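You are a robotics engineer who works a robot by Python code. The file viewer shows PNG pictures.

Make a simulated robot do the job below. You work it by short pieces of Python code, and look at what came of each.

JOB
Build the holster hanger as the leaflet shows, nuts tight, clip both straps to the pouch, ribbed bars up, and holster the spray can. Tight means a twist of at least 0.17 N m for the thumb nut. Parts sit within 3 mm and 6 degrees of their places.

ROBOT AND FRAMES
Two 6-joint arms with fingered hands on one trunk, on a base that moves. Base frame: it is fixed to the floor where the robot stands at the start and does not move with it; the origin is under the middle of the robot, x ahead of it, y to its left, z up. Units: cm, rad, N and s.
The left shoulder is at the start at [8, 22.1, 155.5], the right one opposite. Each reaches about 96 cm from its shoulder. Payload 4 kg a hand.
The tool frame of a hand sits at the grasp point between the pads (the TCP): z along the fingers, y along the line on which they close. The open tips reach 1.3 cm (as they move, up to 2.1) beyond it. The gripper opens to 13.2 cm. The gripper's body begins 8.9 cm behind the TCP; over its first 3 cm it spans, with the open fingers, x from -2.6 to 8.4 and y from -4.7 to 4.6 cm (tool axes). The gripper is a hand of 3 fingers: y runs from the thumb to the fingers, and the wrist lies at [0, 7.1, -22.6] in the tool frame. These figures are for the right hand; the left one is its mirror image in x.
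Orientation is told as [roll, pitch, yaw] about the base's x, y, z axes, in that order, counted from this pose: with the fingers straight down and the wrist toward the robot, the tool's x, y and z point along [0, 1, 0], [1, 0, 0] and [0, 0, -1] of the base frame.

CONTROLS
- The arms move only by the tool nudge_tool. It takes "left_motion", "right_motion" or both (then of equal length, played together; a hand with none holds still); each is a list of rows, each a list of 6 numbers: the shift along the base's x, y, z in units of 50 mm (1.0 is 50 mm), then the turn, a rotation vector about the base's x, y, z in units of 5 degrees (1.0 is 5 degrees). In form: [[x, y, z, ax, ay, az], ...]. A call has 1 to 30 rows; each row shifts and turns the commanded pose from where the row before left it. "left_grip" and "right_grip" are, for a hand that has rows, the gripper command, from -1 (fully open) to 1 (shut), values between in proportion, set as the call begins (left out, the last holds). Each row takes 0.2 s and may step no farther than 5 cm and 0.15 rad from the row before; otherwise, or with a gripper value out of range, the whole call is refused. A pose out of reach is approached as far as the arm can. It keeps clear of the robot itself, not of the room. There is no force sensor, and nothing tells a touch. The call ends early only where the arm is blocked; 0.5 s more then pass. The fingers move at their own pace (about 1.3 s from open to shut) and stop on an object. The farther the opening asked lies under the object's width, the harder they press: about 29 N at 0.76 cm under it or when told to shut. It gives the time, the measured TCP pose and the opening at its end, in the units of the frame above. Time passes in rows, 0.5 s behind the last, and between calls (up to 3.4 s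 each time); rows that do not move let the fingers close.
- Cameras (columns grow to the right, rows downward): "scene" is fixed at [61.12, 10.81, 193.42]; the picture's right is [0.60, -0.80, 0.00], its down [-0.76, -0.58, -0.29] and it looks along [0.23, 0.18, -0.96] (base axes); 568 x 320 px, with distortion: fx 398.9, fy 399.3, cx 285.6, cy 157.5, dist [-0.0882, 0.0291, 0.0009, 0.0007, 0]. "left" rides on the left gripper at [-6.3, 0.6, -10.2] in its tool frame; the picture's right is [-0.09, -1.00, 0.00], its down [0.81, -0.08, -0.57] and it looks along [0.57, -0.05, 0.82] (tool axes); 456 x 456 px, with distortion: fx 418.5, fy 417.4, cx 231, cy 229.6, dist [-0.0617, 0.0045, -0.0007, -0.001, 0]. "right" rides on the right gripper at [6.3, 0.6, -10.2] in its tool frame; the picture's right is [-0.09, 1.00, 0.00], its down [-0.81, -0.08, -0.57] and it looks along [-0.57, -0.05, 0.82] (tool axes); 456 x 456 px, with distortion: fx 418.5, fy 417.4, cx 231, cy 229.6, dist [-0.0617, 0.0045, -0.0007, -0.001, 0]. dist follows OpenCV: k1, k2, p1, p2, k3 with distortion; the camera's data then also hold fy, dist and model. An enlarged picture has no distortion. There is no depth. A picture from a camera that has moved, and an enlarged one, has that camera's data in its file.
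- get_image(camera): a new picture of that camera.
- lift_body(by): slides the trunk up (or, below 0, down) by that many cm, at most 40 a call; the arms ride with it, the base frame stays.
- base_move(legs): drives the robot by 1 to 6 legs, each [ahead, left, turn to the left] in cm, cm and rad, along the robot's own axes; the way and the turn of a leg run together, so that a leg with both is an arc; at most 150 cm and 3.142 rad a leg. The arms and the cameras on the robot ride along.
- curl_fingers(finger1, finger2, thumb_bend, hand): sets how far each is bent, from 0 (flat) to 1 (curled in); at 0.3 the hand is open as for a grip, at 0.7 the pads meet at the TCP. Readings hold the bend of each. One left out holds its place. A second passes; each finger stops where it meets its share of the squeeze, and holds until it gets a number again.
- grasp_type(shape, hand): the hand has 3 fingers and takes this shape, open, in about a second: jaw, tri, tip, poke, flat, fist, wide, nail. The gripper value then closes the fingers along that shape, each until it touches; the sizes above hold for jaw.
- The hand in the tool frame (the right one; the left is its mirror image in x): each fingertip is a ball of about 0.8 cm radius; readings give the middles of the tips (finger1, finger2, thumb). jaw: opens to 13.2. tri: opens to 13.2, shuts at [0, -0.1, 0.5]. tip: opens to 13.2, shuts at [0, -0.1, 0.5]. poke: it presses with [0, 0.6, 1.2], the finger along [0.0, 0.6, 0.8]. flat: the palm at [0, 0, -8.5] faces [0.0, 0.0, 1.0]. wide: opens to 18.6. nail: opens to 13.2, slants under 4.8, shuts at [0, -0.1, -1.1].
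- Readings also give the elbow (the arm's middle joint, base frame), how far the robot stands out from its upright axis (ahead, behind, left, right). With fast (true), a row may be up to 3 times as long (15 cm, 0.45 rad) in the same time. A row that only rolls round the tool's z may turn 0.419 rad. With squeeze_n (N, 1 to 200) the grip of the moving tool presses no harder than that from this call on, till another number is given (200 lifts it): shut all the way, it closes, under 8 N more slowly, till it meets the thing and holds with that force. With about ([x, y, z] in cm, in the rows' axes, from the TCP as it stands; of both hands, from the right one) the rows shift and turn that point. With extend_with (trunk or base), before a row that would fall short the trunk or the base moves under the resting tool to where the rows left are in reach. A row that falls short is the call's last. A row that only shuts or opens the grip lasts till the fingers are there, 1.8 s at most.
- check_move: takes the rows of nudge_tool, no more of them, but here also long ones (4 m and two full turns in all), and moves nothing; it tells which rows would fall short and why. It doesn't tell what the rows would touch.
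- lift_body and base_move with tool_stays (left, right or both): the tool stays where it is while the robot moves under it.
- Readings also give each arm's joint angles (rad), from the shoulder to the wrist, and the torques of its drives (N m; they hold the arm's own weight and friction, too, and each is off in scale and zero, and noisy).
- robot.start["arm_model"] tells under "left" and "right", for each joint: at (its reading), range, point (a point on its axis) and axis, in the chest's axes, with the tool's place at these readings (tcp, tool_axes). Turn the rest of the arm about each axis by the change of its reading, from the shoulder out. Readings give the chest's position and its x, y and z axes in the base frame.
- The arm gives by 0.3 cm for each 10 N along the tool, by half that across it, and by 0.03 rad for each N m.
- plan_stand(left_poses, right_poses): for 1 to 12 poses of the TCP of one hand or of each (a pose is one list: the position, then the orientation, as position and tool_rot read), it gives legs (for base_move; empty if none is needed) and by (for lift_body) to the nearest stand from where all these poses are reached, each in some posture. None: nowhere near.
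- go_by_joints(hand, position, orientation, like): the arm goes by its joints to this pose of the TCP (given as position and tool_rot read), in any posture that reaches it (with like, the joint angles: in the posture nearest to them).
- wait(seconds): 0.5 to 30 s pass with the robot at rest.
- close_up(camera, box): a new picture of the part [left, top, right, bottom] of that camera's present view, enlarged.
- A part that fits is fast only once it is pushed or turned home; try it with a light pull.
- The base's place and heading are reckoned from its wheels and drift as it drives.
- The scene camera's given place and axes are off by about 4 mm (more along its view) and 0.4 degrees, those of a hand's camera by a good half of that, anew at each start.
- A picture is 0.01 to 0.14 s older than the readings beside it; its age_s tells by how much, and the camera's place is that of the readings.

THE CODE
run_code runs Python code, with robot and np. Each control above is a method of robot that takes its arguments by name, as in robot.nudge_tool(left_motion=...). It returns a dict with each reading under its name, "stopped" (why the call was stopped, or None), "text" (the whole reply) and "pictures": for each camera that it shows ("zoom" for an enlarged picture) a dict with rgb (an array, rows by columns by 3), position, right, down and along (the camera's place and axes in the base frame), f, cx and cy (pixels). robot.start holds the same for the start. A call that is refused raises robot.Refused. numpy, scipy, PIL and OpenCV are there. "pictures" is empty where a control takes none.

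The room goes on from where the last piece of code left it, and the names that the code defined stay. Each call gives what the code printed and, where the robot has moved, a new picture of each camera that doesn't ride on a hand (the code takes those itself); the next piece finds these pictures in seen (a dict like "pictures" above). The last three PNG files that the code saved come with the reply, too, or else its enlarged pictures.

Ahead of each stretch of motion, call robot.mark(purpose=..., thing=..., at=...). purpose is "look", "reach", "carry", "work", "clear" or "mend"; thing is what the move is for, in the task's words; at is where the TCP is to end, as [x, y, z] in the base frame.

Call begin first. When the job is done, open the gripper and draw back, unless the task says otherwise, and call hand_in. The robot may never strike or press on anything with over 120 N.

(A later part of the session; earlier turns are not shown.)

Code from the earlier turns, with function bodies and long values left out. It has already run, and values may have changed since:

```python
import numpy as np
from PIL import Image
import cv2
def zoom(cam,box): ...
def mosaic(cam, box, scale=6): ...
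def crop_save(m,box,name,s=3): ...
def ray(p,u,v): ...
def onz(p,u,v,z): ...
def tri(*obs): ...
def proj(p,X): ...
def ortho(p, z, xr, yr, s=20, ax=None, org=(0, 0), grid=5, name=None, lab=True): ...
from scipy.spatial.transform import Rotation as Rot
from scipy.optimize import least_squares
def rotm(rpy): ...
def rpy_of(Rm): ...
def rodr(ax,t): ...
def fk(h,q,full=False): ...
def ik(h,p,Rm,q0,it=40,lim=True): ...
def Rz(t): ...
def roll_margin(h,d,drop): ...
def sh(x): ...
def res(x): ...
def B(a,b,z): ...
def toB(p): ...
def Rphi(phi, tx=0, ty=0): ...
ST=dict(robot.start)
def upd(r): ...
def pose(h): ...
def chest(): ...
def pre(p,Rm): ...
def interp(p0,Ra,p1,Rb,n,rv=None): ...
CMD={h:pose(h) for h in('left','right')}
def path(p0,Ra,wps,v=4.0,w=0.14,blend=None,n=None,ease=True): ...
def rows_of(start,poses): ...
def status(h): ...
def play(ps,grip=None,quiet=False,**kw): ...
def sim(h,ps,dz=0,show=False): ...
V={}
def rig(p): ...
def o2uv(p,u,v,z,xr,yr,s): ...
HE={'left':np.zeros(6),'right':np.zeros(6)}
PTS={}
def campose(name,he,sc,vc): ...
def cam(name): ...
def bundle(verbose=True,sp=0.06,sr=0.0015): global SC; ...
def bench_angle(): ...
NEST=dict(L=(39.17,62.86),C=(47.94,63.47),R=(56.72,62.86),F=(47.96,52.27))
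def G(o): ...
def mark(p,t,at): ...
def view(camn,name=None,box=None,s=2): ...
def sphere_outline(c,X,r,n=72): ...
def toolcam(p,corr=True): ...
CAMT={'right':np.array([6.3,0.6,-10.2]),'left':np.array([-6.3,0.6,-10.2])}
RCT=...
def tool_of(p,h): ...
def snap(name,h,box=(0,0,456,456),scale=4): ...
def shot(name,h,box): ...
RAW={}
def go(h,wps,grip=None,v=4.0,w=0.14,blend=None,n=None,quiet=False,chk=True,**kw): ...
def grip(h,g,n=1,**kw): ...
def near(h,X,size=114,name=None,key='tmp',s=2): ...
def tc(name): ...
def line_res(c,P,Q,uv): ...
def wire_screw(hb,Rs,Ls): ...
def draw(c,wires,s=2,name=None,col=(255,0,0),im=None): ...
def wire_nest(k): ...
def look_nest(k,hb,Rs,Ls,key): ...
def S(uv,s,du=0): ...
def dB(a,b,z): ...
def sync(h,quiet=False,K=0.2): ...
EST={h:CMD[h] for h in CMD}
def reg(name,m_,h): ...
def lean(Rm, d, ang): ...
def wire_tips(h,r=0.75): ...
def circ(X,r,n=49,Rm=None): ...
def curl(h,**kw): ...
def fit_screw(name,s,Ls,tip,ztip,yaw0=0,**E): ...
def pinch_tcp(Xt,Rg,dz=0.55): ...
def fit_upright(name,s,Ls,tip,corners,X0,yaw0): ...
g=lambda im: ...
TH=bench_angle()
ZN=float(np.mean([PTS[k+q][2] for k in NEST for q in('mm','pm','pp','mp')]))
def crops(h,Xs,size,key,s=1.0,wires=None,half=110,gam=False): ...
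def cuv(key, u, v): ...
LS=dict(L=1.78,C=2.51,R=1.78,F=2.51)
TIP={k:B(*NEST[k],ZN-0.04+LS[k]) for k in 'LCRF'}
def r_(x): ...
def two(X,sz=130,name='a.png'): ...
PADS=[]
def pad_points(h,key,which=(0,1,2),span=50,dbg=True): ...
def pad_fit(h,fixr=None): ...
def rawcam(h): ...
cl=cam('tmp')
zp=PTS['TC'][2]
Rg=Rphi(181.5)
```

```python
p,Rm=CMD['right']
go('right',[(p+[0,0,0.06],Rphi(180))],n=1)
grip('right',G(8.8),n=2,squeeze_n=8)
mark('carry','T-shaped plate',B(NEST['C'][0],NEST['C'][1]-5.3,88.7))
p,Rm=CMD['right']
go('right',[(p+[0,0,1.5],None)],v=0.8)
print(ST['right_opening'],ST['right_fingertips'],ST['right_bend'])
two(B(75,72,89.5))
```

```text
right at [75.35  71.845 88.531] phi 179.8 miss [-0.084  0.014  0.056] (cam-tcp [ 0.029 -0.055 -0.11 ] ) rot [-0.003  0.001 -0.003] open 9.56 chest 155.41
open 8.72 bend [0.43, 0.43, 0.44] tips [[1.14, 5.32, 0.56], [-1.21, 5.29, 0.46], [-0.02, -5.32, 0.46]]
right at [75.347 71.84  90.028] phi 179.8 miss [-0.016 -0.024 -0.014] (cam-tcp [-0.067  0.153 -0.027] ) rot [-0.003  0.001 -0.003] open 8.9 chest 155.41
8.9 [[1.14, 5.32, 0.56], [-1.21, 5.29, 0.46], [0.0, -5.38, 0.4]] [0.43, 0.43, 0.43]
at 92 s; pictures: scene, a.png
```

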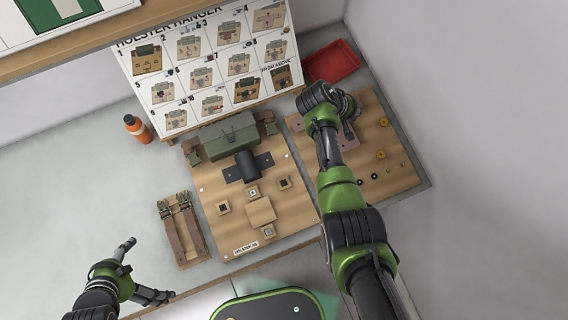

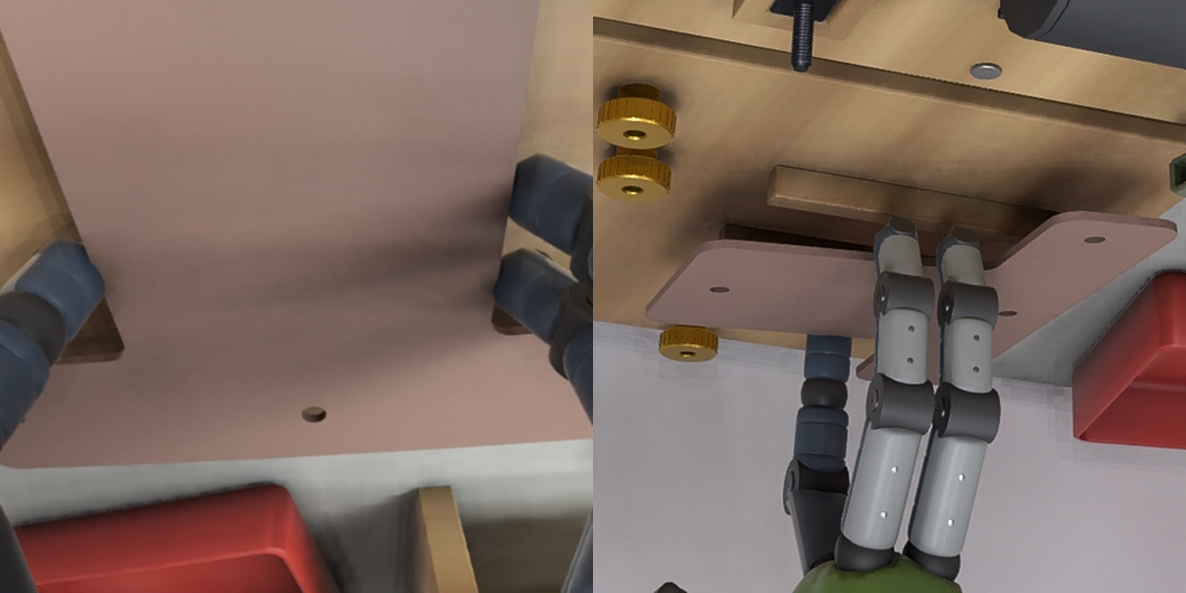

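```python
def edge_pts(c,P,Q,n=12,w=0.35,sign=None,nrm=None):
    """strongest colour edge across the 3D segment P-Q (searching along nrm)"""
    out=[]; im=cv2.GaussianBlur(c['rgb'].astype(np.float32),(0,0),0.8)
    for t in np.linspace(0,1,n):
        X=P+(Q-P)*t; uv=proj(c,X+np.outer(np.linspace(-w,w,71),nrm)).astype(np.float32)
        if uv.min()<2 or uv[:,0].max()>im.shape[1]-3 or uv[:,1].max()>im.shape[0]-3: continue
        pr=cv2.remap(im,uv[None,:,0],uv[None,:,1],cv2.INTER_LINEAR)[0]; gr=np.linalg.norm(np.gradient(pr,axis=0),axis=1); out.append(uv[np.argmax(gr)])
    return np.array(out)
def relock(h='left',ref='L1',keys=('rFL','rBL','rFR','rBR','lab'),verbose=True):
    cr=cam(ref); obs=[]
    for k in keys:
        X=np.mean([PTS['lb%d'%i] for i in(1,2,3,4)],0) if k=='lab' else PTS[k]; hw=(2.2,0.9) if k=='lab' else (0.75,0.75)
        uv=proj(RAW[h],X)
        if uv.min()<12 or uv.max()>444: continue
        near(h,X,76,key='tmp'); c=cam('tmp'); xb=toB(X); s=60
        T=ortho(cr,X[2],(xb[0]-hw[0],xb[0]+hw[0]),(xb[1]-hw[1],xb[1]+hw[1]),s=s,ax=TH,grid=0); I=ortho(c,X[2],(xb[0]-hw[0]-.6,xb[0]+hw[0]+.6),(xb[1]-hw[1]-.6,xb[1]+hw[1]+.6),s=s,ax=TH,grid=0)
        M=cv2.matchTemplate(I.astype(np.float32),T.astype(np.float32),cv2.TM_CCOEFF_NORMED); _,mx,_,(u,v)=cv2.minMaxLoc(M)
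        if mx<0.8: continue
        d=dB((u-36)/s,-(v-36)/s,0); obs.append((k,c,X,proj(c,X+d),mx))
    t0,R0_=EST[h]
    def r_(x):
        Q=Rot.from_rotvec(x[3:]).as_matrix()
        return np.r_[np.concatenate([(proj(c,t0+Q.T@(X-t0-x[:3]))-uv)/1.0 for k,c,X,uv,mx in obs]),x[:3]/0.08,x[3:]/0.002]
    so=least_squares(r_,np.zeros(6)); x=so.x; EST[h]=(t0+x[:3],Rot.from_rotvec(x[3:]).as_matrix()@R0_)
    if verbose: print('relock',[o[0] for o in obs],toB(x[:3]),toB(x[3:]),'res',so.fun[:-6].round(1))
sync('left',True,K=0); EST['left']=CMD['left']; relock()
PL={k:toB(PTS[k])-toB(PTS['TC']) for k in('TC','TF','TL','TR')}; print(PL)
p,Rm=EST['right']; TCg=B(75.4,77.15,zp+1.5)
Xs=[TCg+dB(*PL[k]) for k in('TC','TF','TL')]
i1=crops('left',Xs,60,'pL',s=2,wires=[[circ(X,0.35)] for X in Xs]); i2=crops('right',Xs[:1],76,'pR',s=1.5,wires=[[circ(Xs[0],0.35)]])
Image.fromarray(np.hstack([i1,i2])).save('a.png')
```

```text
relock ['rFL', 'rBL', 'rFR', 'rBR', 'lab'] [-0.06  -0.085  0.04 ] [ 0. -0. -0.] res [-0.3 -0.2  0.3  0.1  0.2 -0.2 -0.   0.3 -0.2  0.1]
{'TC': array([0., 0., 0.]), 'TF': array([  0.008, -11.201,  -0.002]), 'TL': array([-8.806, -0.591, -0.002]), 'TR': array([ 8.803, -0.606, -0.001])}
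at 92 s; pictures: a.png
```

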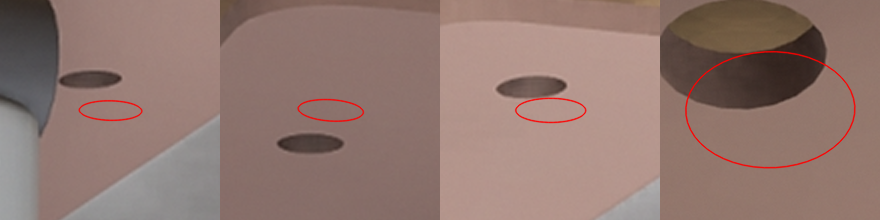

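```python
def fit_rigid(model,obs,X0,R0_,prior=None):
    def r_(x):
        Q=Rot.from_rotvec(x[3:]).as_matrix()@R0_
        out=np.concatenate([proj(c,X0+x[:3]+Q@model[k])-np.array(uv) for c,k,uv in obs])
        return out if prior is None else np.r_[out,x/np.array(prior)]
    so=least_squares(r_,np.zeros(6)); x=so.x; Q=Rot.from_rotvec(x[3:]).as_matrix()@R0_
    print('pos',toB(X0+x[:3]),'rot deg',np.degrees(toB(Rot.from_matrix(Q@Rz(-TH)).as_rotvec())),'res',so.fun[:2*len(obs)].round(1)); return X0+x[:3],Q
PL={k:np.array([v[0],v[1],0]) for k,v in PL.items()}
obs=[(cam('pL0'),'TC',cuv('pL0',90.5,79)),(cam('pL1'),'TF',cuv('pL1',310,143.5)),(cam('pL2'),'TL',cuv('pL2',531,86.5)),(cam('pR0'),'TC',cuv('pR0',742,53))]
Xp,Qp=fit_rigid(PL,obs,TCg,Rz(TH))
p,Rm=EST['right']; hp=Rm.T@(Xp-p); hR=Rm.T@Qp; print(hp)
def tool_for(X,Q,hp,hR): Rt=Q@hR.T; return X-Rt@hp,Rt
ZT=TIP['C'][2]+0.12
tg,Rp=tool_for(B(*NEST['C'],ZT+0.4+0.8),Rz(TH),hp,hR); print(toB(tg))
go('right',[(p+dB(0,-1,2.8),Rp,2),(B(67,58.3,93.4),Rp,3),(tg+dB(0,0,1.0),Rp,3),(tg,Rp,1.5)])
sync('left',True,K=0); EST['left']=CMD['left']; relock()
p,Rm=EST['right']; Xs=[p+Rm@(hp+hR@PL[k]) for k in('TL','TC','TR','TF')]; W=[[circ(X,0.35)] for X in Xs]
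i1=crops('left',Xs,60,'pL',s=1.2,wires=W); i2=crops('scene',Xs,60,'pS',s=4,wires=W); i3=crops('right',Xs[1:2],76,'pR',s=1.5,wires=W[1:2])
Image.fromarray(np.vstack([i1,i2,np.pad(i3,((0,0),(0,660),(0,0)))])).save('a.png')
```

```text
pos [72.936 76.257 90.396] rot deg [-1.766  0.078  2.782] res [16.5 10.4 -9.5 -0.5  2.4 -0.1 -0.8 -3.6]
[-4.408  2.425 -0.38 ]
[50.013 59.005 91.318]
sim right rows 15 worst 0.00 margin 0.27 jump 0.16 q [-0.447  0.119  0.     1.42  -0.675 -1.73  -1.288]
right at [50.015 58.98  91.333] phi 177.2 miss [ 0.007 -0.125  0.074] (cam-tcp [-0.113 -0.03  -0.037] ) rot [0.001 0.004 0.002] open 8.71 chest 155.39
relock ['rFL', 'rBL', 'rFR', 'rBR', 'lab'] [-0.104 -0.074  0.012] [ 0.001 -0.001 -0.   ] res [-0.1 -0.3  0.1 -0.1 -0.1 -0.   0.2  0.5 -0.1 -0.1]
at 97 s; pictures: scene, a.png
```

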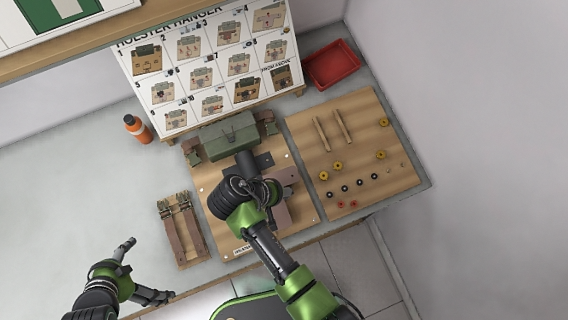

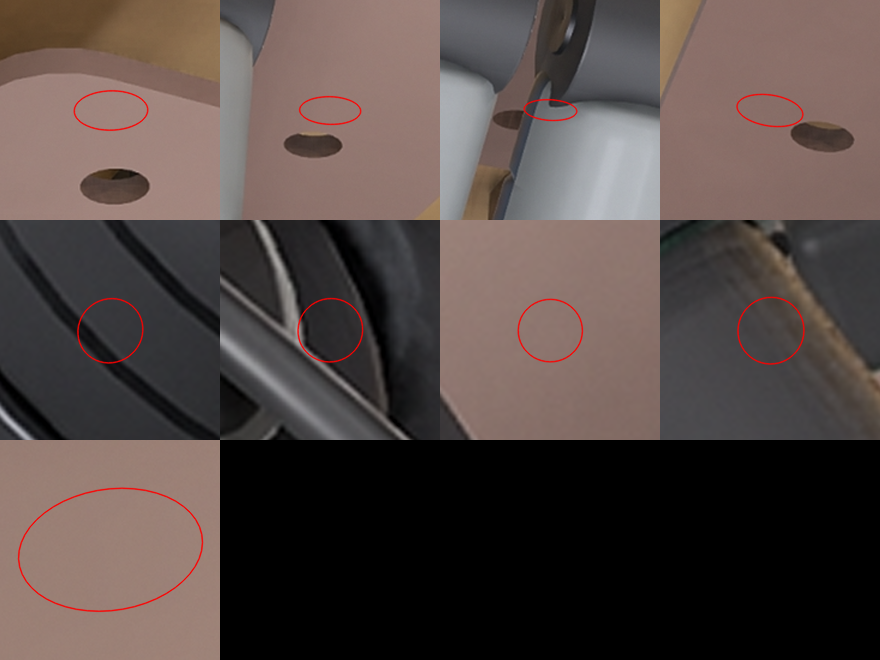

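```python
ob0=obs[:3]+[(obs[3][0],'TC',((742-660+0)*0+0,0))]
cR0=obs[3][0]; uv_=np.array(obs[3][2])-[660/1.5,0]; ob0[3]=(cR0,'TC',uv_)
Xp,Qp=fit_rigid(PL,ob0,TCg,Rz(TH))
p0_,R0__=cR0['tcp'],cR0['R']; hp=R0__.T@(Xp-p0_); hR=R0__.T@Qp; print(hp)
p,Rm=EST['right']; Xs=[p+Rm@(hp+hR@PL[k]) for k in('TL','TC','TR','TF')]; W=[[circ(X,0.35)] for X in Xs]; print([toB(X) for X in Xs])
i1=crops('left',Xs,60,'pL',s=1.2,wires=W); i2=crops('scene',Xs,60,'pS',s=4,wires=W); i3=crops('right',Xs[1:2],76,'pR',s=1.0,wires=W[1:2])
Image.fromarray(np.vstack([i1,i2,np.pad(i3,((0,0),(0,660),(0,0)))])).save('a.png')
```

```text
pos [75.502 77.034 89.456] rot deg [-2.877 -0.314  0.353] res [ 3.2  5.7  2.2  0.1 -0.7  0.1 -0.1 -2.1]
[-5.196 -0.139  0.556]
[array([41.588, 63.941, 90.913]), array([50.411, 64.176, 90.923]), array([59.182, 63.216, 90.957]), array([49.966, 52.986, 91.134])]
at 97 s; pictures: a.png
```

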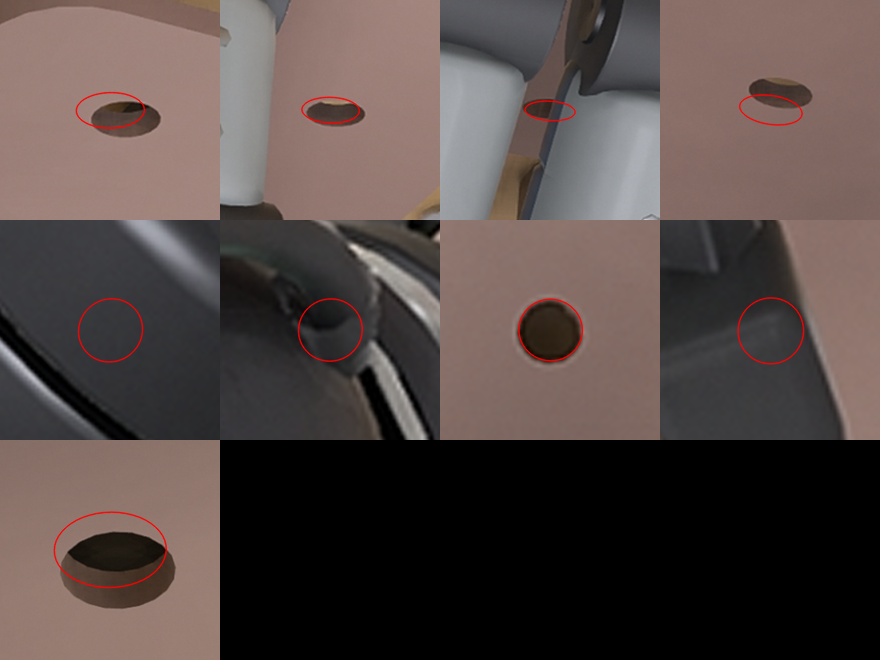

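```python
obs=[(cam('pL0'),'TL',cuv('pL0',125.5,119)),(cam('pL1'),'TC',cuv('pL1',335.5,114)),(cam('pL3'),'TF',cuv('pL3',780.5,93)),(cam('pS2'),'TR',cuv('pS2',550,332-220)),(cam('pR0'),'TC',cuv('pR0',118,570-440))]
Xp,Qp=fit_rigid(PL,obs,Xs[1],Rz(TH))
p,Rm=EST['right']; hp=Rm.T@(Xp-p); hR=Rm.T@Qp; print(hp)
# screw tips from the earlier scene and left crops
for i,k in enumerate('LCRF'):
    uvS=cuv('tS%d'%i,*[(109,329-220),(330.5,328-220),(551.5,329-220),(772,330-220)][i]); TIP[k]=onz(cam('tS%d'%i),*uvS,ZN+0.03+LS[k]); print(k,toB(TIP[k]))
tg,Rp=tool_for(B(*NEST['C'],ZT+0.4+0.55),Rz(TH),hp,hR); print(toB(tg),toB(p))
assert np.linalg.norm(tg-p)<3.5
go('right',[(p+dB(0,0,0.8),None,1),(tg+[0,0,0.2],Rp,1.2),(tg,Rp,1)],blend=0.5)
def look_plate(sl=1.2):
    sync('left',True,K=0); EST['left']=CMD['left']; relock()
    p,Rm=EST['right']; Xs=[p+Rm@(hp+hR@PL[k]) for k in('TL','TC','TR','TF')]; print([toB(X) for X in Xs])
    W=[[circ(X,0.35),circ(TIP[k],0.2)] for X,k in zip(Xs,'LCRF')]
    i1=crops('left',Xs,60,'pL',s=sl,wires=W); i2=crops('scene',Xs,60,'pS',s=4,wires=W); i3=crops('right',Xs[1:2],76,'pR',s=1.0,wires=W[1:2])
    Image.fromarray(np.vstack([i1,i2,np.pad(i3,((0,0),(0,660),(0,0)))])).save('a.png'); return Xs
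Xs=look_plate()
```

```text
pos [50.37  64.244 91.023] rot deg [ 0.205 -0.088 -2.882] res [ 0.1  0.   0.7  2.4  0.4  0.1 -0.8 -0.2  0.1 -1.2]
[-5.265 -0.095  0.458]
L [39.02  62.902 89.84 ]
C [47.824 63.517 90.57 ]
R [56.639 62.889 89.84 ]
F [47.843 52.27  90.57 ]
[47.729 58.246 91.899] [50.015 58.98  91.333]
sim right rows 4 worst 0.01 margin 0.26 jump 0.02 q [-0.499  0.108  0.     1.451 -0.67  -1.747 -1.302]
right at [47.709 58.238 91.894] phi 179.9 miss [-0.101 -0.039 -0.025] (cam-tcp [ 0.07  -0.069  0.007] ) rot [ 0.004 -0.003 -0.001] open 8.77 chest 155.38
relock ['rFL', 'rBL', 'rBR', 'lab'] [-0.1   -0.054  0.015] [ 0.001 -0.001 -0.   ] res [-0.1 -0.3  0.2 -0.1 -0.   0.4 -0.1  0. ]
[array([38.999, 62.932, 91.555]), array([47.806, 63.513, 91.581]), array([56.608, 62.897, 91.604]), array([47.801, 52.312, 91.547])]
at 98 s; pictures: scene, a.png
```

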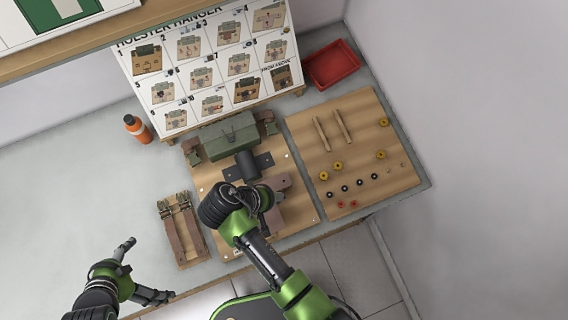

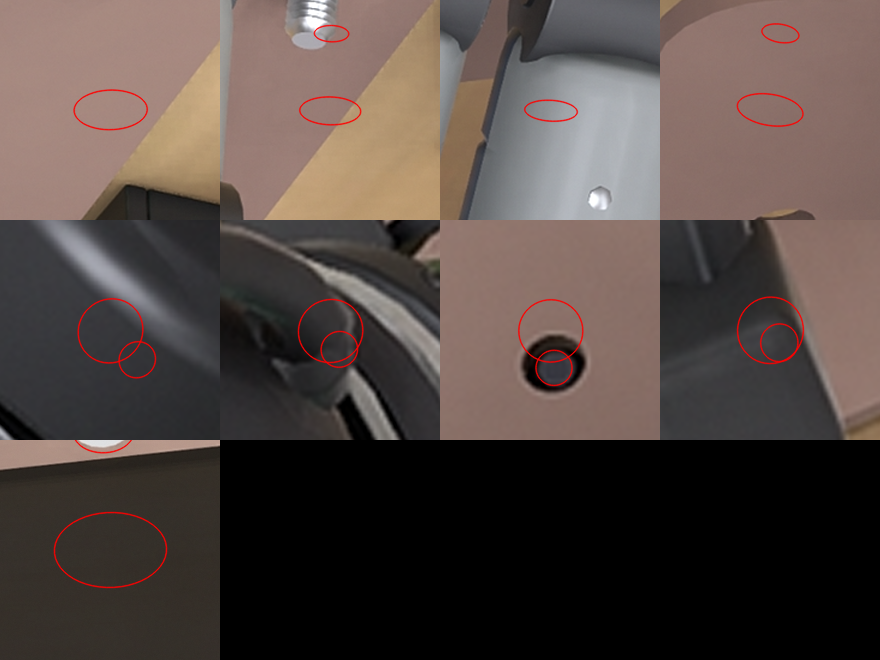

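```python
near('left',B(47.8,59,90),200,key='tmp'); i1=draw(cam('tmp'),[circ(TIP[k],0.2) for k in TIP],s=1.6)
i2=cv2.resize(RAW['right']['rgb'],(i1.shape[1],i1.shape[0]),interpolation=cv2.INTER_CUBIC)
Image.fromarray(np.hstack([i1,i2])).save('a.png'); print(ST['right_fingertips'])
```

```text
[[1.14, 5.32, 0.56], [-1.27, 5.01, 0.62], [0.04, -5.26, 0.42]]
at 98 s; pictures: a.png
```

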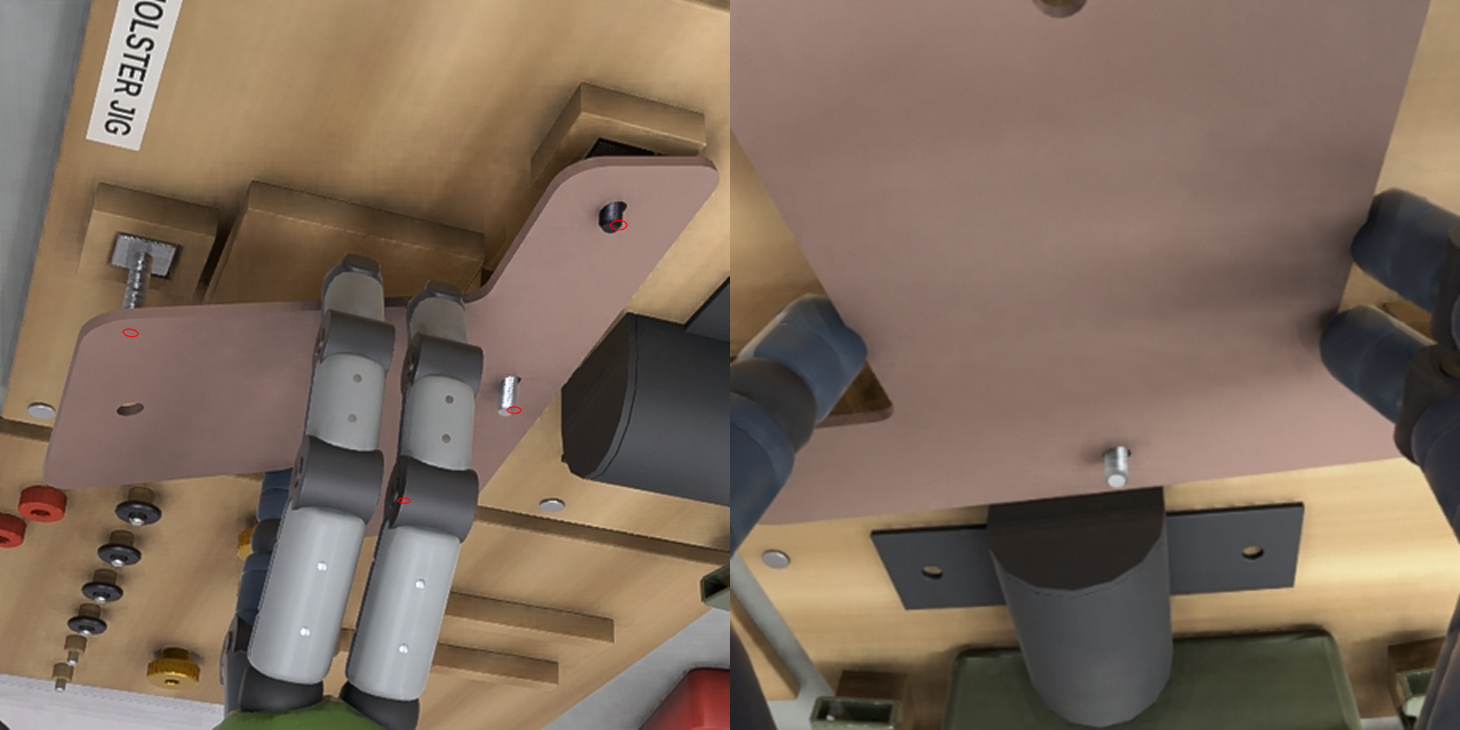

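```python
cl=cam('tmp'); cr=rawcam('right'); sR=i1.shape[0]/456
obs=[(cl,'TL',S((612,210),1.6)),(cl,'TC',S((510,382),1.6)),(cl,'TF',S((130,409),1.6)),(cr,'TC',S((1116,454),sR,i1.shape[1])),(cam('pS2'),'TR',cuv('pS2',554,363-220))]
Xp,Qp=fit_rigid(PL,obs,B(47.8,63.4,89.3),Rz(TH)@rodr(np.array([1.,0,0]),-0.35))
p,Rm=EST['right']; hp=Rm.T@(Xp-p); hR=Rm.T@Qp; print(hp,[toB(Xp+Qp@PL[k]) for k in PL])
def Qtilt(t): return Rz(TH)@rodr(np.array([1.,0,0]),-np.radians(t))
tg,Rp=tool_for(B(47.82,63.47,89.75),Qtilt(8.5),hp,hR); print(toB(tg)); sim('right',path(p,Rm,[(tg,Rp)],w=0.07))
tg2,Rp2=tool_for(B(47.82,63.52,88.45),Qtilt(0),hp,hR); print(toB(tg2),[toB(tg2+Rp2@np.array(q)) for q in ST['right_fingertips']+[[8.4,0,-9]]]); sim('right',path(p,Rm,[(tg,Rp),(tg2,Rp2)],w=0.07))
```

```text
pos [47.828 63.369 89.689] rot deg [-16.675  -2.82   -0.058] res [ 0.1  0.1 -0.4  0.2  0.2 -0.  -0.  -0.3 -0.2 -0.1]
[-5.068 -0.122  2.346] [array([47.828, 63.369, 89.689]), array([47.744, 52.639, 92.901]), array([39.027, 62.749, 89.43 ]), array([56.615, 62.843, 90.291])]
[47.778 58.077 91.207]
sim right rows 3 worst 0.00 margin 0.30 jump 0.04 q [-0.501  0.011  0.     1.546 -0.66  -1.628 -1.201]
[47.778 57.971 89.093] [array([42.427, 57.019, 88.476]), array([42.753, 59.329, 89.158]), array([53.009, 58.109, 88.415]), array([48.169, 47.175, 94.997])]
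sim right rows 6 worst 0.01 margin 0.28 jump 0.07 q [-0.532 -0.062  0.     1.54  -0.711 -1.479 -1.036]
at 98 s; pictures: none, as the robot has not moved
```

```python
tg,Rp=tool_for(B(47.83,63.45,89.8),Qtilt(7.0),hp,hR)
mark('carry','T-shaped plate',tg2)
go('right',[(tg,Rp)],n=4)
def look_plate2():
    sync('left',True,K=0); EST['left']=CMD['left']; relock(keys=('rFL','rBL','lab'))
    p,Rm=EST['right']; Xs=[p+Rm@(hp+hR@PL[k]) for k in('TL','TC','TR','TF')]; print([toB(X) for X in Xs])
    W=[[circ(X,0.35,Rm=Rm@hR),circ(TIP[k],0.2)] for X,k in zip(Xs,'LCRF')]
    i1=crops('left',Xs,60,'pL',s=1.2,wires=W); i2=crops('scene',Xs,60,'pS',s=4,wires=W); i3=crops('right',Xs[1:2],76,'pR',s=1.0,wires=W[1:2])
    Image.fromarray(np.vstack([i1,i2,np.pad(i3,((0,0),(0,660),(0,0)))])).save('a.png'); return Xs
Xs=look_plate2()
```

```text
sim right rows 4 worst 0.00 margin 0.29 jump 0.04 q [-0.506 -0.005  0.     1.558 -0.668 -1.609 -1.179]
right at [47.793 58.023 91.118] phi -179.8 miss [0.029 0.011 0.014] (cam-tcp [ 0.108 -0.057 -0.142] ) rot [-0.     0.001  0.   ] open 8.82 chest 155.38
relock ['rFL', 'rBL', 'lab'] [-0.07  -0.072  0.033] [-0.     0.    -0.001] res [-0.2 -0.4  0.3  0.2 -0.1  0.2]
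[array([39.028, 62.864, 89.882]), array([47.834, 63.452, 89.801]), array([56.637, 62.851, 89.866]), array([47.844, 52.335, 91.17 ])]
at 100 s; pictures: scene, a.png
```

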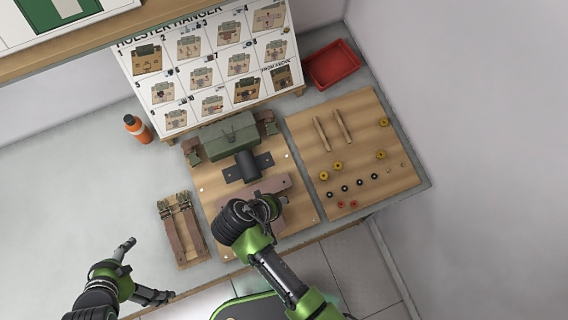

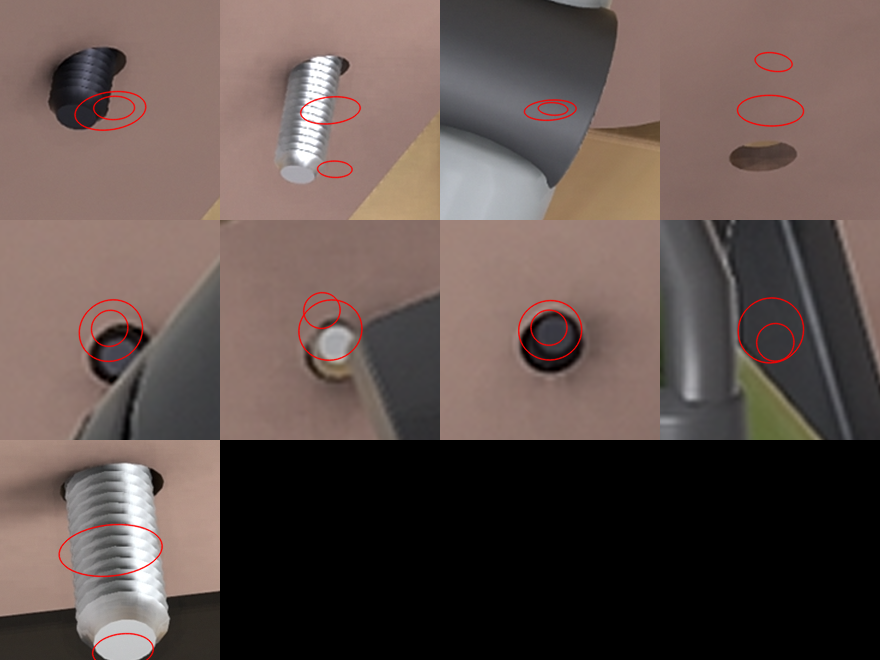

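```python
obs=[(cam('pL0'),'TL',cuv('pL0',93,65)),(cam('pL1'),'TC',cuv('pL1',319,67)),(cam('pL3'),'TF',cuv('pL3',763,157)),(cam('pS0'),'TL',cuv('pS0',121,354-220)),(cam('pS1'),'TC',cuv('pS1',336,351-220)),(cam('pS2'),'TR',cuv('pS2',551,343-220)),(cam('pR0'),'TC',cuv('pR0',112,487-440))]
Xp,Qp=fit_rigid(PL,obs,B(47.8,63.4,89.3),Qtilt(12))
p,Rm=EST['right']; hp=Rm.T@(Xp-p); hR=Rm.T@Qp; print(hp,[toB(Xp+Qp@PL[k]) for k in PL])
print('tips',toB(tri((cam('pL1'),*cuv('pL1',297,175)),(cam('pS1'),*cuv('pS1',335,343-220)))[0]),toB(tri((cam('pL0'),*cuv('pL0',75,117)),(cam('pS0'),*cuv('pS0',118,356-220)))[0]))
print('balls in plate frame',[Qp.T@(p+Rm@np.array(q)-Xp) for q in ST['right_fingertips']])
```

```text
pos [47.772 63.305 89.361] rot deg [-12.296  -0.462   0.358] res [-0.1  0.   1.5  4.5  0.7 -0.  -0.8  0.4 -0.8  0.2 -0.9  0.3  0.  -2.3]
[-4.838 -0.083  2.751] [array([47.772, 63.305, 89.361]), array([47.84 , 52.361, 91.747]), array([38.97 , 62.665, 89.422]), array([56.578, 62.775, 89.554])]
tips [47.829 63.068 90.747] [39.026 62.505 90.064]
balls in plate frame [array([-5.365, -6.399, -0.06 ]), array([-5.121, -4.161,  0.803]), array([ 5.222, -5.362, -0.121])]
at 100 s; pictures: none, as the robot has not moved
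```

```python
piv=Xp+Qp@np.array([0,-5.88,-0.09]); print(toB(piv))
def about(h,X,rv,d):
    p,Rm=CMD[h]; Q=Rot.from_rotvec(rv).as_matrix(); return X+d+Q@(p-X),Q@Rm
tg,Rp=about('right',piv,dB(np.radians(6.5),0,0),dB(0.02,-0.01,-0.8))
go('right',[(tg,Rp)],n=4)
sync('left',True,K=0)
near('left',B(47.8,59,89.5),200,key='tmp'); i1=draw(cam('tmp'),[circ(TIP[k],0.2) for k in TIP],s=1.5)
near('left',TIP['F'],60,key='tmp2'); i2=draw(cam('tmp2'),[circ(TIP[k],0.2) for k in TIP],s=1.5)
Image.fromarray(np.hstack([i1,i2])).save('a.png'); print(ST['right_fingertips'])
```

```text
[47.805 57.54  90.525]
sim right rows 4 worst 0.00 margin 0.42 jump 0.03 q [-0.529 -0.064  0.     1.581 -0.705 -1.513 -1.07 ]
right at [47.837 57.931 90.351] phi -179.6 miss [ 0.117 -0.061 -0.086] (cam-tcp [ 0.108  0.181 -0.155] ) rot [ 0.     0.001 -0.   ] open 8.82 chest 155.38
[[1.14, 5.32, 0.56], [-1.26, 5.11, 0.65], [0.04, -5.26, 0.42]]
at 101 s; pictures: scene, a.png
```

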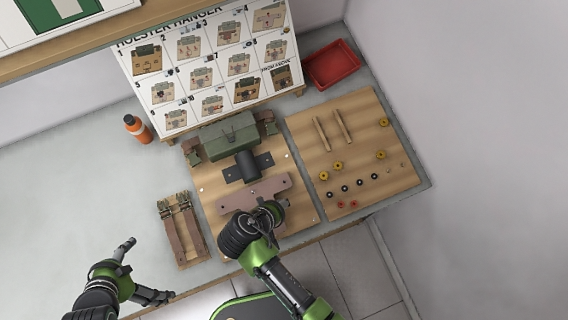

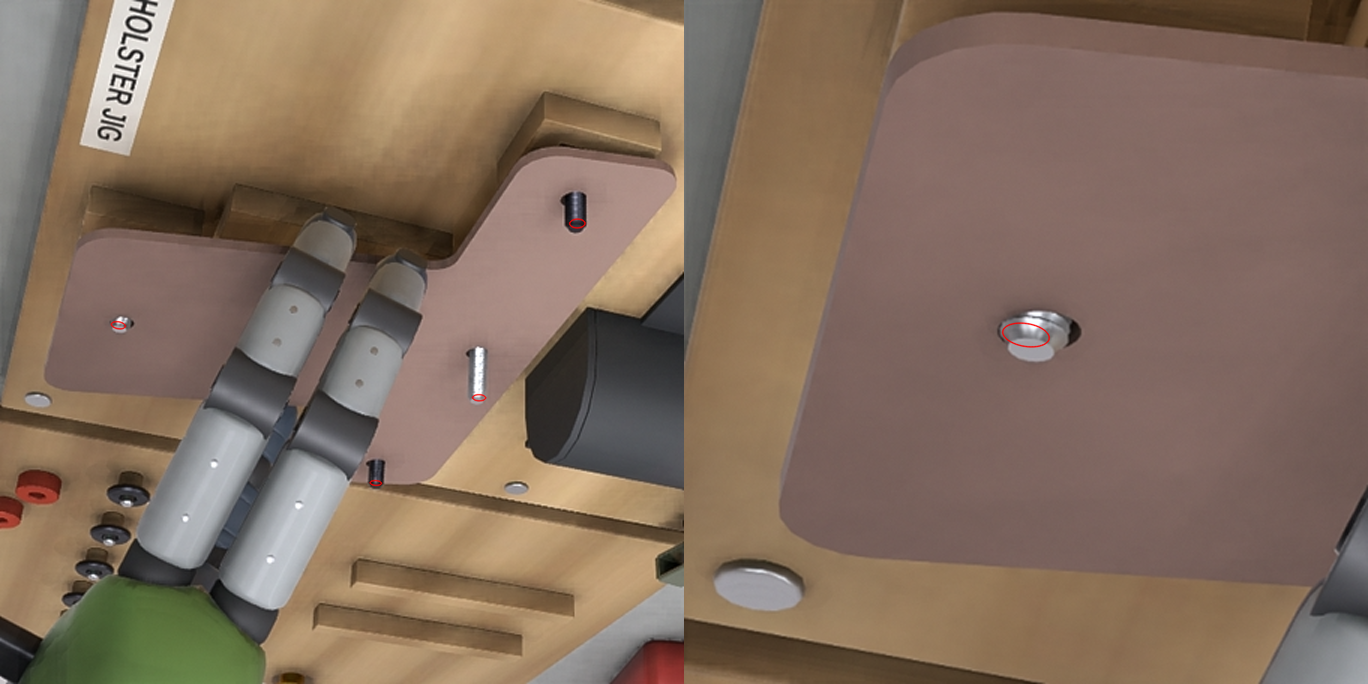

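```python
piv=piv+dB(0.02,-0.01,-0.8)
tg,Rp=about('right',piv,dB(np.radians(5),0,0),dB(0.0,0.10,-1.28))
go('right',[(tg,Rp)],n=4)
sync('left',True,K=0)
near('left',B(47.8,59,89.0),200,key='tmp'); i1=draw(cam('tmp'),[circ(TIP[k],0.2) for k in TIP]+[circ(B(*NEST[k],ZN+0.4),0.35) for k in TIP],s=1.6,name='a.png')
```

```text
sim right rows 4 worst 0.00 margin 0.52 jump 0.03 q [-0.547 -0.101  0.     1.56  -0.745 -1.422 -0.962]
right at [47.849 57.965 89.098] phi -179.4 miss [ 0.063 -0.05  -0.03 ] (cam-tcp [-0.027 -0.096 -0.133] ) rot [-0.002  0.001 -0.002] open 8.82 chest 155.38
at 102 s; pictures: scene, a.png
```

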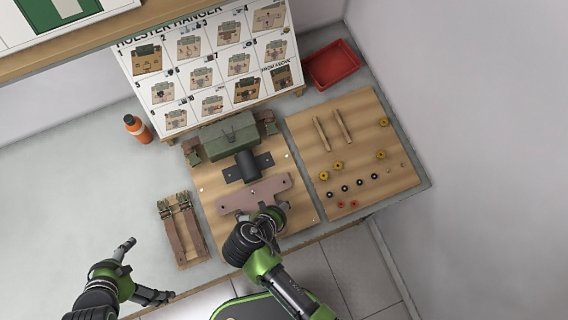

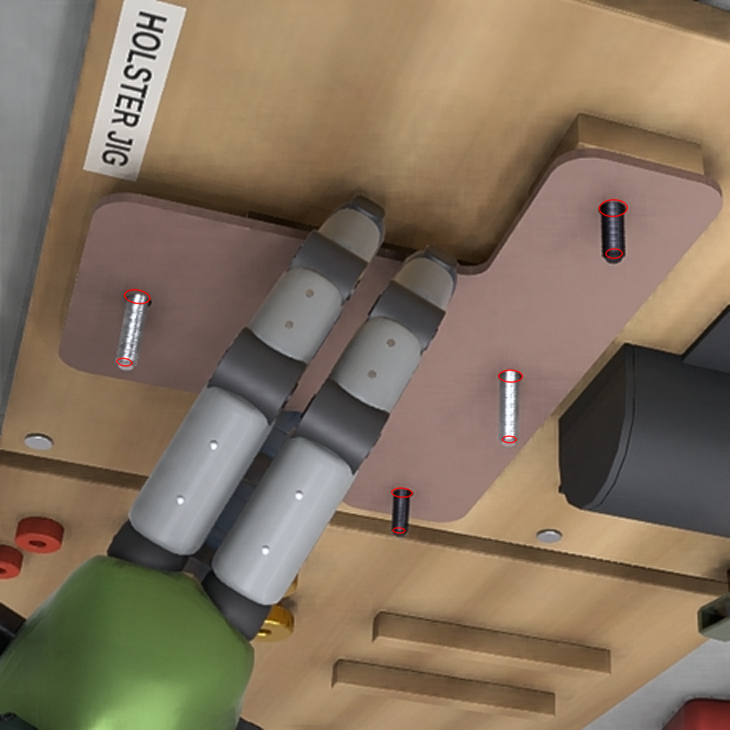

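```python
p,Rm=CMD['right']
mark('clear','T-shaped plate',p+[0,0,4])
grip('right',G(10.4))
ZTR=PTS['k1'][2]-1.78-0.5; print('tray z',ZTR,toB(PTS['sp1']),toB(PTS['sp2']))
Rg=Rphi(213)
def disc_tcp(X,Rg,ztcp,yo): t=X-Rg@np.array([0,yo,0]); t[2]=ztcp; return t
tg=disc_tcp(PTS['sp1'],Rg,ZTR+1.33,0.25)
mark('reach','red spacer',tg)
go('right',[(p+dB(0,-1.2,4.2),None,2.5),(p+dB(5,-2,5.0),Rphi(185,0,-10))],blend=1)
go('right',[(tg+[0,0,4.5],Rg),(tg+[0,0,2.2],Rg,2)],grip=G(2.5))
def fit_disc(c,X0,rings,Q0=None,free=(0,1),w=0.12,it=3,prior=None,verbose=True):
    """rings: (radius, height above X0, a0, a1) angles in deg in the frame Q0"""
    Q0=np.eye(3) if Q0 is None else Q0; im=cv2.GaussianBlur(c['rgb'].astype(np.float32),(0,0),1.0); x=np.zeros(5); fr=list(free)
    def pose_(x): return X0+Q0@x[:3],Q0@Rot.from_rotvec([x[3],x[4],0]).as_matrix()
    for k in range(it):
        X,Q=pose_(x); E=[]; ww=w if k==0 else max(w/(k+1),0.04)
        for r,hh,a0,a1 in rings:
            for an in np.radians(np.arange(a0,a1,6)):
                d=np.array([np.cos(an),np.sin(an),0]); uv=proj(c,X+(np.outer(r+np.linspace(-ww,ww,41),d)+[0,0,hh])@Q.T).astype(np.float32)
                if uv.min()<2 or uv[:,0].max()>im.shape[1]-3 or uv[:,1].max()>im.shape[0]-3: continue
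                pr=cv2.remap(im,uv[None,:,0],uv[None,:,1],cv2.INTER_LINEAR)[0]; gr=np.linalg.norm(np.gradient(pr,axis=0),axis=1); j=np.argmax(gr)
                if 0<j<40: E.append((r,hh,ray(c,*uv[j]),uv[j]))
        O=np.array([e[2][0] for e in E]);D=np.array([e[2][1] for e in E]);rr=np.array([e[0] for e in E]);hh=np.array([e[1] for e in E])
        def r_(y):
            xx=x.copy(); xx[fr]=y; X,Q=pose_(xx); o=(O-X)@Q; d=D@Q; P=o+d*((hh-o[:,2])/d[:,2])[:,None]
            out=(np.linalg.norm(P[:,:2],axis=1)-rr)/0.01
            return out if prior is None else np.r_[out,y/np.array(prior)]
        so=least_squares(r_,x[fr],loss='cauchy'); x[fr]=so.x
    res=so.fun[:len(E)]*0.01
    if verbose: print('disc shift',x[:3],'tilt',np.degrees(x[3:]),'n',len(E),'inl %.2f'%np.mean(abs(res)<0.02),{float(r):round(float(np.median(res[rr==r])),3) for r in set(rr)})
    return pose_(x)
near('right',PTS['sp1'],150,key='H30'); c=cam('H30')
X,_=fit_disc(c,PTS['sp1'],[(0.92,0,0,360),(0.37,0,0,360)],w=0.2)
i1=draw(c,[circ(X,0.92),circ(X,0.37)],s=1.5); print(ST['right_fingertips'])
near('left',B(47.8,59,89.0),200,key='tmp'); i2=draw(cam('tmp'),[circ(TIP[k],0.2) for k in TIP]+[circ(B(*NEST[k],ZN+0.4),0.35) for k in TIP],s=1.5)
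Image.fromarray(np.hstack([i1,i2])).save('a.png')
```

```text
open 10.42 bend [0.38, 0.39, 0.39] tips [[1.25, 5.93, 0.64], [-1.26, 5.9, 0.55], [0.0, -6.04, 0.37]]
tray z 86.70411379508309 [68.443 51.514 87.457] [71.787 50.308 87.466]
sim right rows 5 worst 0.00 margin 0.43 jump 0.18 q [-0.408 -0.096  0.     1.734 -0.713 -1.582 -1.397]
right at [52.868 55.961 94.112] phi -175.1 miss [ 0.095 -0.016  0.071] (cam-tcp [ 0.164 -0.038 -0.041] ) rot [-0.001 -0.001 -0.002] open 10.33 chest 155.38
sim right rows 7 worst 0.01 margin 0.47 jump 0.22 q [ 0.104 -0.174  0.     1.706 -0.511 -1.031 -2.278]
right at [68.65  51.645 90.248] phi -146.8 miss [-0.014 -0.025  0.067] (cam-tcp [-0.085 -0.087 -0.037] ) rot [-0.    -0.002  0.004] open 2.55 chest 155.42
disc shift [0.2   0.142 0.   ] tilt [0. 0.] n 120 inl 0.46 {0.92: -0.011, 0.37: -0.028}
[[1.19, 2.17, 0.54], [-1.23, 2.0, 0.5], [-0.01, -1.88, 0.31]]
at 107 s; pictures: scene, a.png
```

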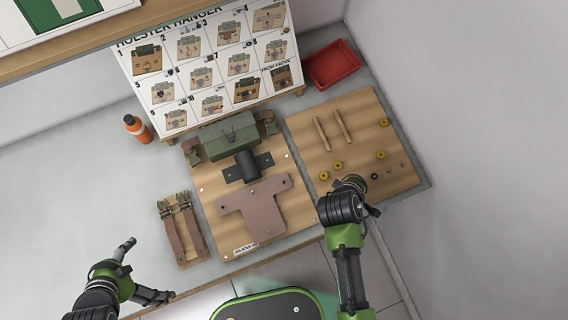

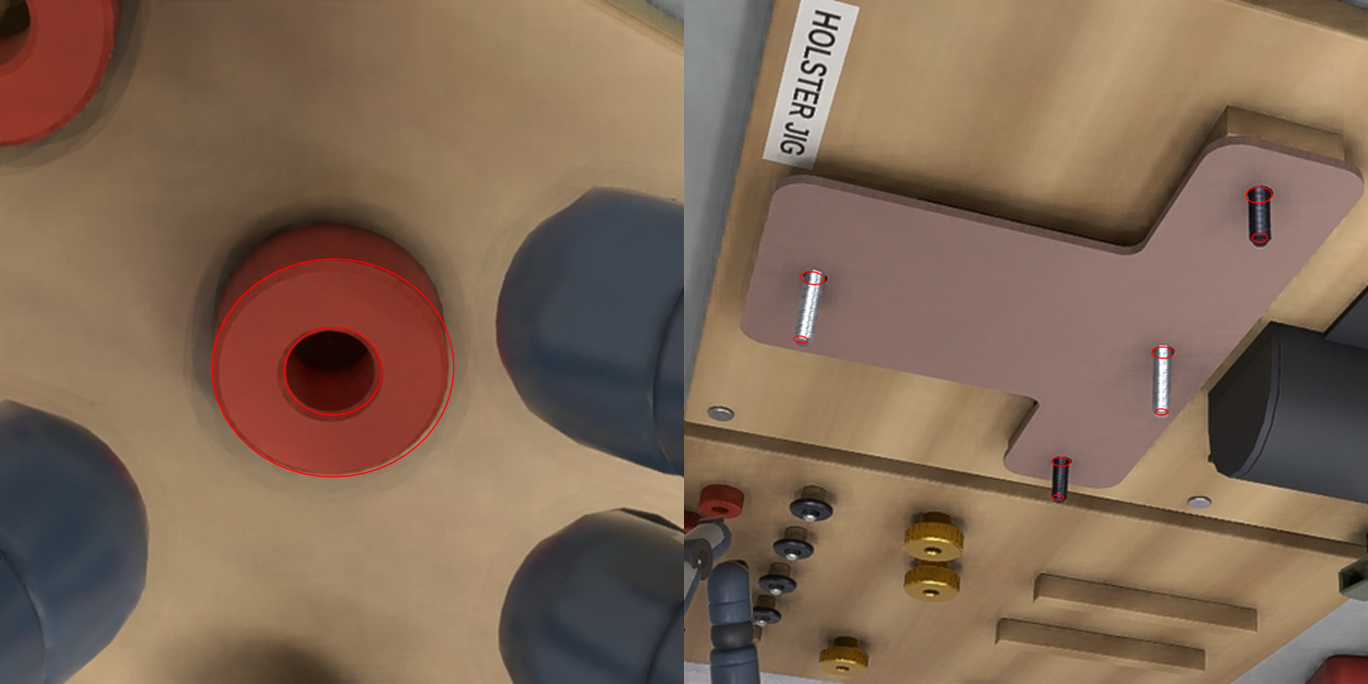

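```python
def ring_radius(c,X,r0,a0,a1,w=0.1,hh=0):
    im=cv2.GaussianBlur(c['rgb'].astype(np.float32),(0,0),0.8); rs=r0+np.linspace(-w,w,81); acc=0
    for an in np.radians(np.arange(a0,a1,4)):
        uv=proj(c,X+np.outer(rs,[np.cos(an),np.sin(an),0])+[0,0,hh]).astype(np.float32)
        acc=acc+np.linalg.norm(np.gradient(cv2.remap(im,uv[None,:,0],uv[None,:,1],cv2.INTER_LINEAR)[0],axis=0),axis=1)
    return rs[np.argmax(acc)]
c1=cam('R1')
for k in('sp1','sp2'):
    X,_=fit_disc(c1,PTS[k],[(0.90,-0.04,0,360)],w=0.08); print(ring_radius(c1,X,0.9,0,360,hh=-0.04),ring_radius(c1,X,0.35,0,360,hh=-0.04))
for k in('p1','p2','p3','p4'):
    X,_=fit_disc(c1,PTS[k]-[0,0,0.3],[(0.90,0,0,360)],w=0.1); print(toB(X),ring_radius(c1,X,0.9,0,360),ring_radius(c1,X,0.38,0,360,w=0.08))
def far_arc(c,X,half=100):
    d=X-c['position']; a=np.degrees(np.arctan2(d[1],d[0])); return a-half,a+half
X,_=fit_disc(c,PTS['sp1']+[0.2,0.14,0],[(0.90,-0.04,*far_arc(c,PTS['sp1'])),(0.34,-0.04,0,360)],free=(0,1,2),w=0.06); print(toB(X-PTS['sp1']))
```

```text
disc shift [0.034 0.002 0.   ] tilt [0. 0.] n 60 inl 0.98 {0.9: -0.004}
0.8975 0.33499999999999996
disc shift [ 0.024 -0.     0.   ] tilt [0. 0.] n 60 inl 0.98 {0.9: -0.002}
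0.8975 0.33499999999999996
disc shift [ 0.022 -0.029  0.   ] tilt [0. 0.] n 55 inl 0.91 {0.9: -0.005}
[66.666 55.031 87.668] 0.8925000000000001 0.366
disc shift [-0.005 -0.03   0.   ] tilt [0. 0.] n 59 inl 0.86 {0.9: -0.004}
[71.153 55.025 87.666] 0.895 0.314
disc shift [-0.011 -0.039  0.   ] tilt [0. 0.] n 60 inl 0.78 {0.9: -0.0}
[75.64  55.026 87.668] 0.9 0.36
disc shift [-0.033 -0.019  0.   ] tilt [0. 0.] n 57 inl 0.77 {0.9: -0.0}
[80.121 55.028 87.668] 0.9 0.358
disc shift [ 0.022 -0.017  0.074] tilt [0. 0.] n 94 inl 1.00 {0.9: 0.001, 0.34: -0.001}
[0.134 0.215 0.074]
at 107 s; pictures: none, as the robot has not moved
```

```python
Rg=Rphi(213,-2); tg=disc_tcp(X,Rg,X[2]+0.55,0.22); Xs0=X.copy()
go('right',[(tg,Rg)],v=1.0)
grip('right',G(0.9),n=2,squeeze_n=5)
p,Rm=CMD['right']; hs=Rm.T@(Xs0-p); print(hs)
mark('carry','red spacer',B(*NEST['C'],89.8))
go('right',[(p+[0,0,2.5],None)],v=1.2)
def held_disc(h,hs,rings_fn,key,size=130,w=0.15,free=(0,1,2,3,4),Q0=np.eye(3),prior=(0.2,0.2,0.1,0.06,0.06),s=1.5,name='a.png',gam=False):
    p,Rm=EST[h]; near(h,p+Rm@hs,size,key=key); c=tc(key)
    if gam: c['rgb']=g(c['rgb'])
    Qz=Q0@np.diag([1.,-1,-1]); rings=rings_fn(c,hs,Qz)
    X,Q=fit_disc(c,hs,rings,Q0=Qz,free=(0,1),w=w,it=2,verbose=False)
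    X,Q=fit_disc(c,X,rings,Q0=Qz,free=free,w=0.06,prior=[prior[i] for i in free])
    im=draw(c,[circ(X+Q@[0,0,hh],r,Rm=Q) for r,hh,a0,a1 in rings],s=s,name=name); print('in tool',X,'normal',Q[:,2]); return X,Q,im
def sp_rings(c,X,Q):
    d=Q.T@(X-c['position']); a=np.degrees(np.arctan2(d[1],d[0])); return [(0.898,-0.04,a-100,a+100),(0.335,-0.04,0,360),(0.898,-0.76,a+115,a+245)]
hs,hQ,_=held_disc('right',hs,sp_rings,'H31'); print(ST['right_fingertips'])
```

```text
right at [68.802 51.842 88.125] phi -146.9 miss [ 0.201 -0.038  0.215] (cam-tcp [ 0.075 -0.03  -0.106] ) rot [0.005 0.001 0.002] open 2.42 chest 155.44
open 1.28 bend [0.68, 0.69, 0.66] tips [[1.24, 1.22, 0.44], [-1.2, 1.09, 0.54], [0.01, -1.49, 0.33]]
[-0.028  0.229  0.601]
right at [68.8   51.842 90.608] phi -146.8 miss [-0.011  0.001 -0.082] (cam-tcp [0.025 0.081 0.025] ) rot [0.001 0.004 0.002] open 1.2 chest 155.42
disc shift [ 0.127 -0.029  0.292] tilt [-1.825 -4.062] n 96 inl 0.50 {0.898: -0.002, 0.335: 0.003}
in tool [0.038 0.245 0.31 ] normal [-0.071 -0.032 -0.997]
[[1.24, 1.22, 0.44], [-1.2, 1.09, 0.54], [-0.06, -1.44, 0.29]]
at 110 s; pictures: scene, a.png
```

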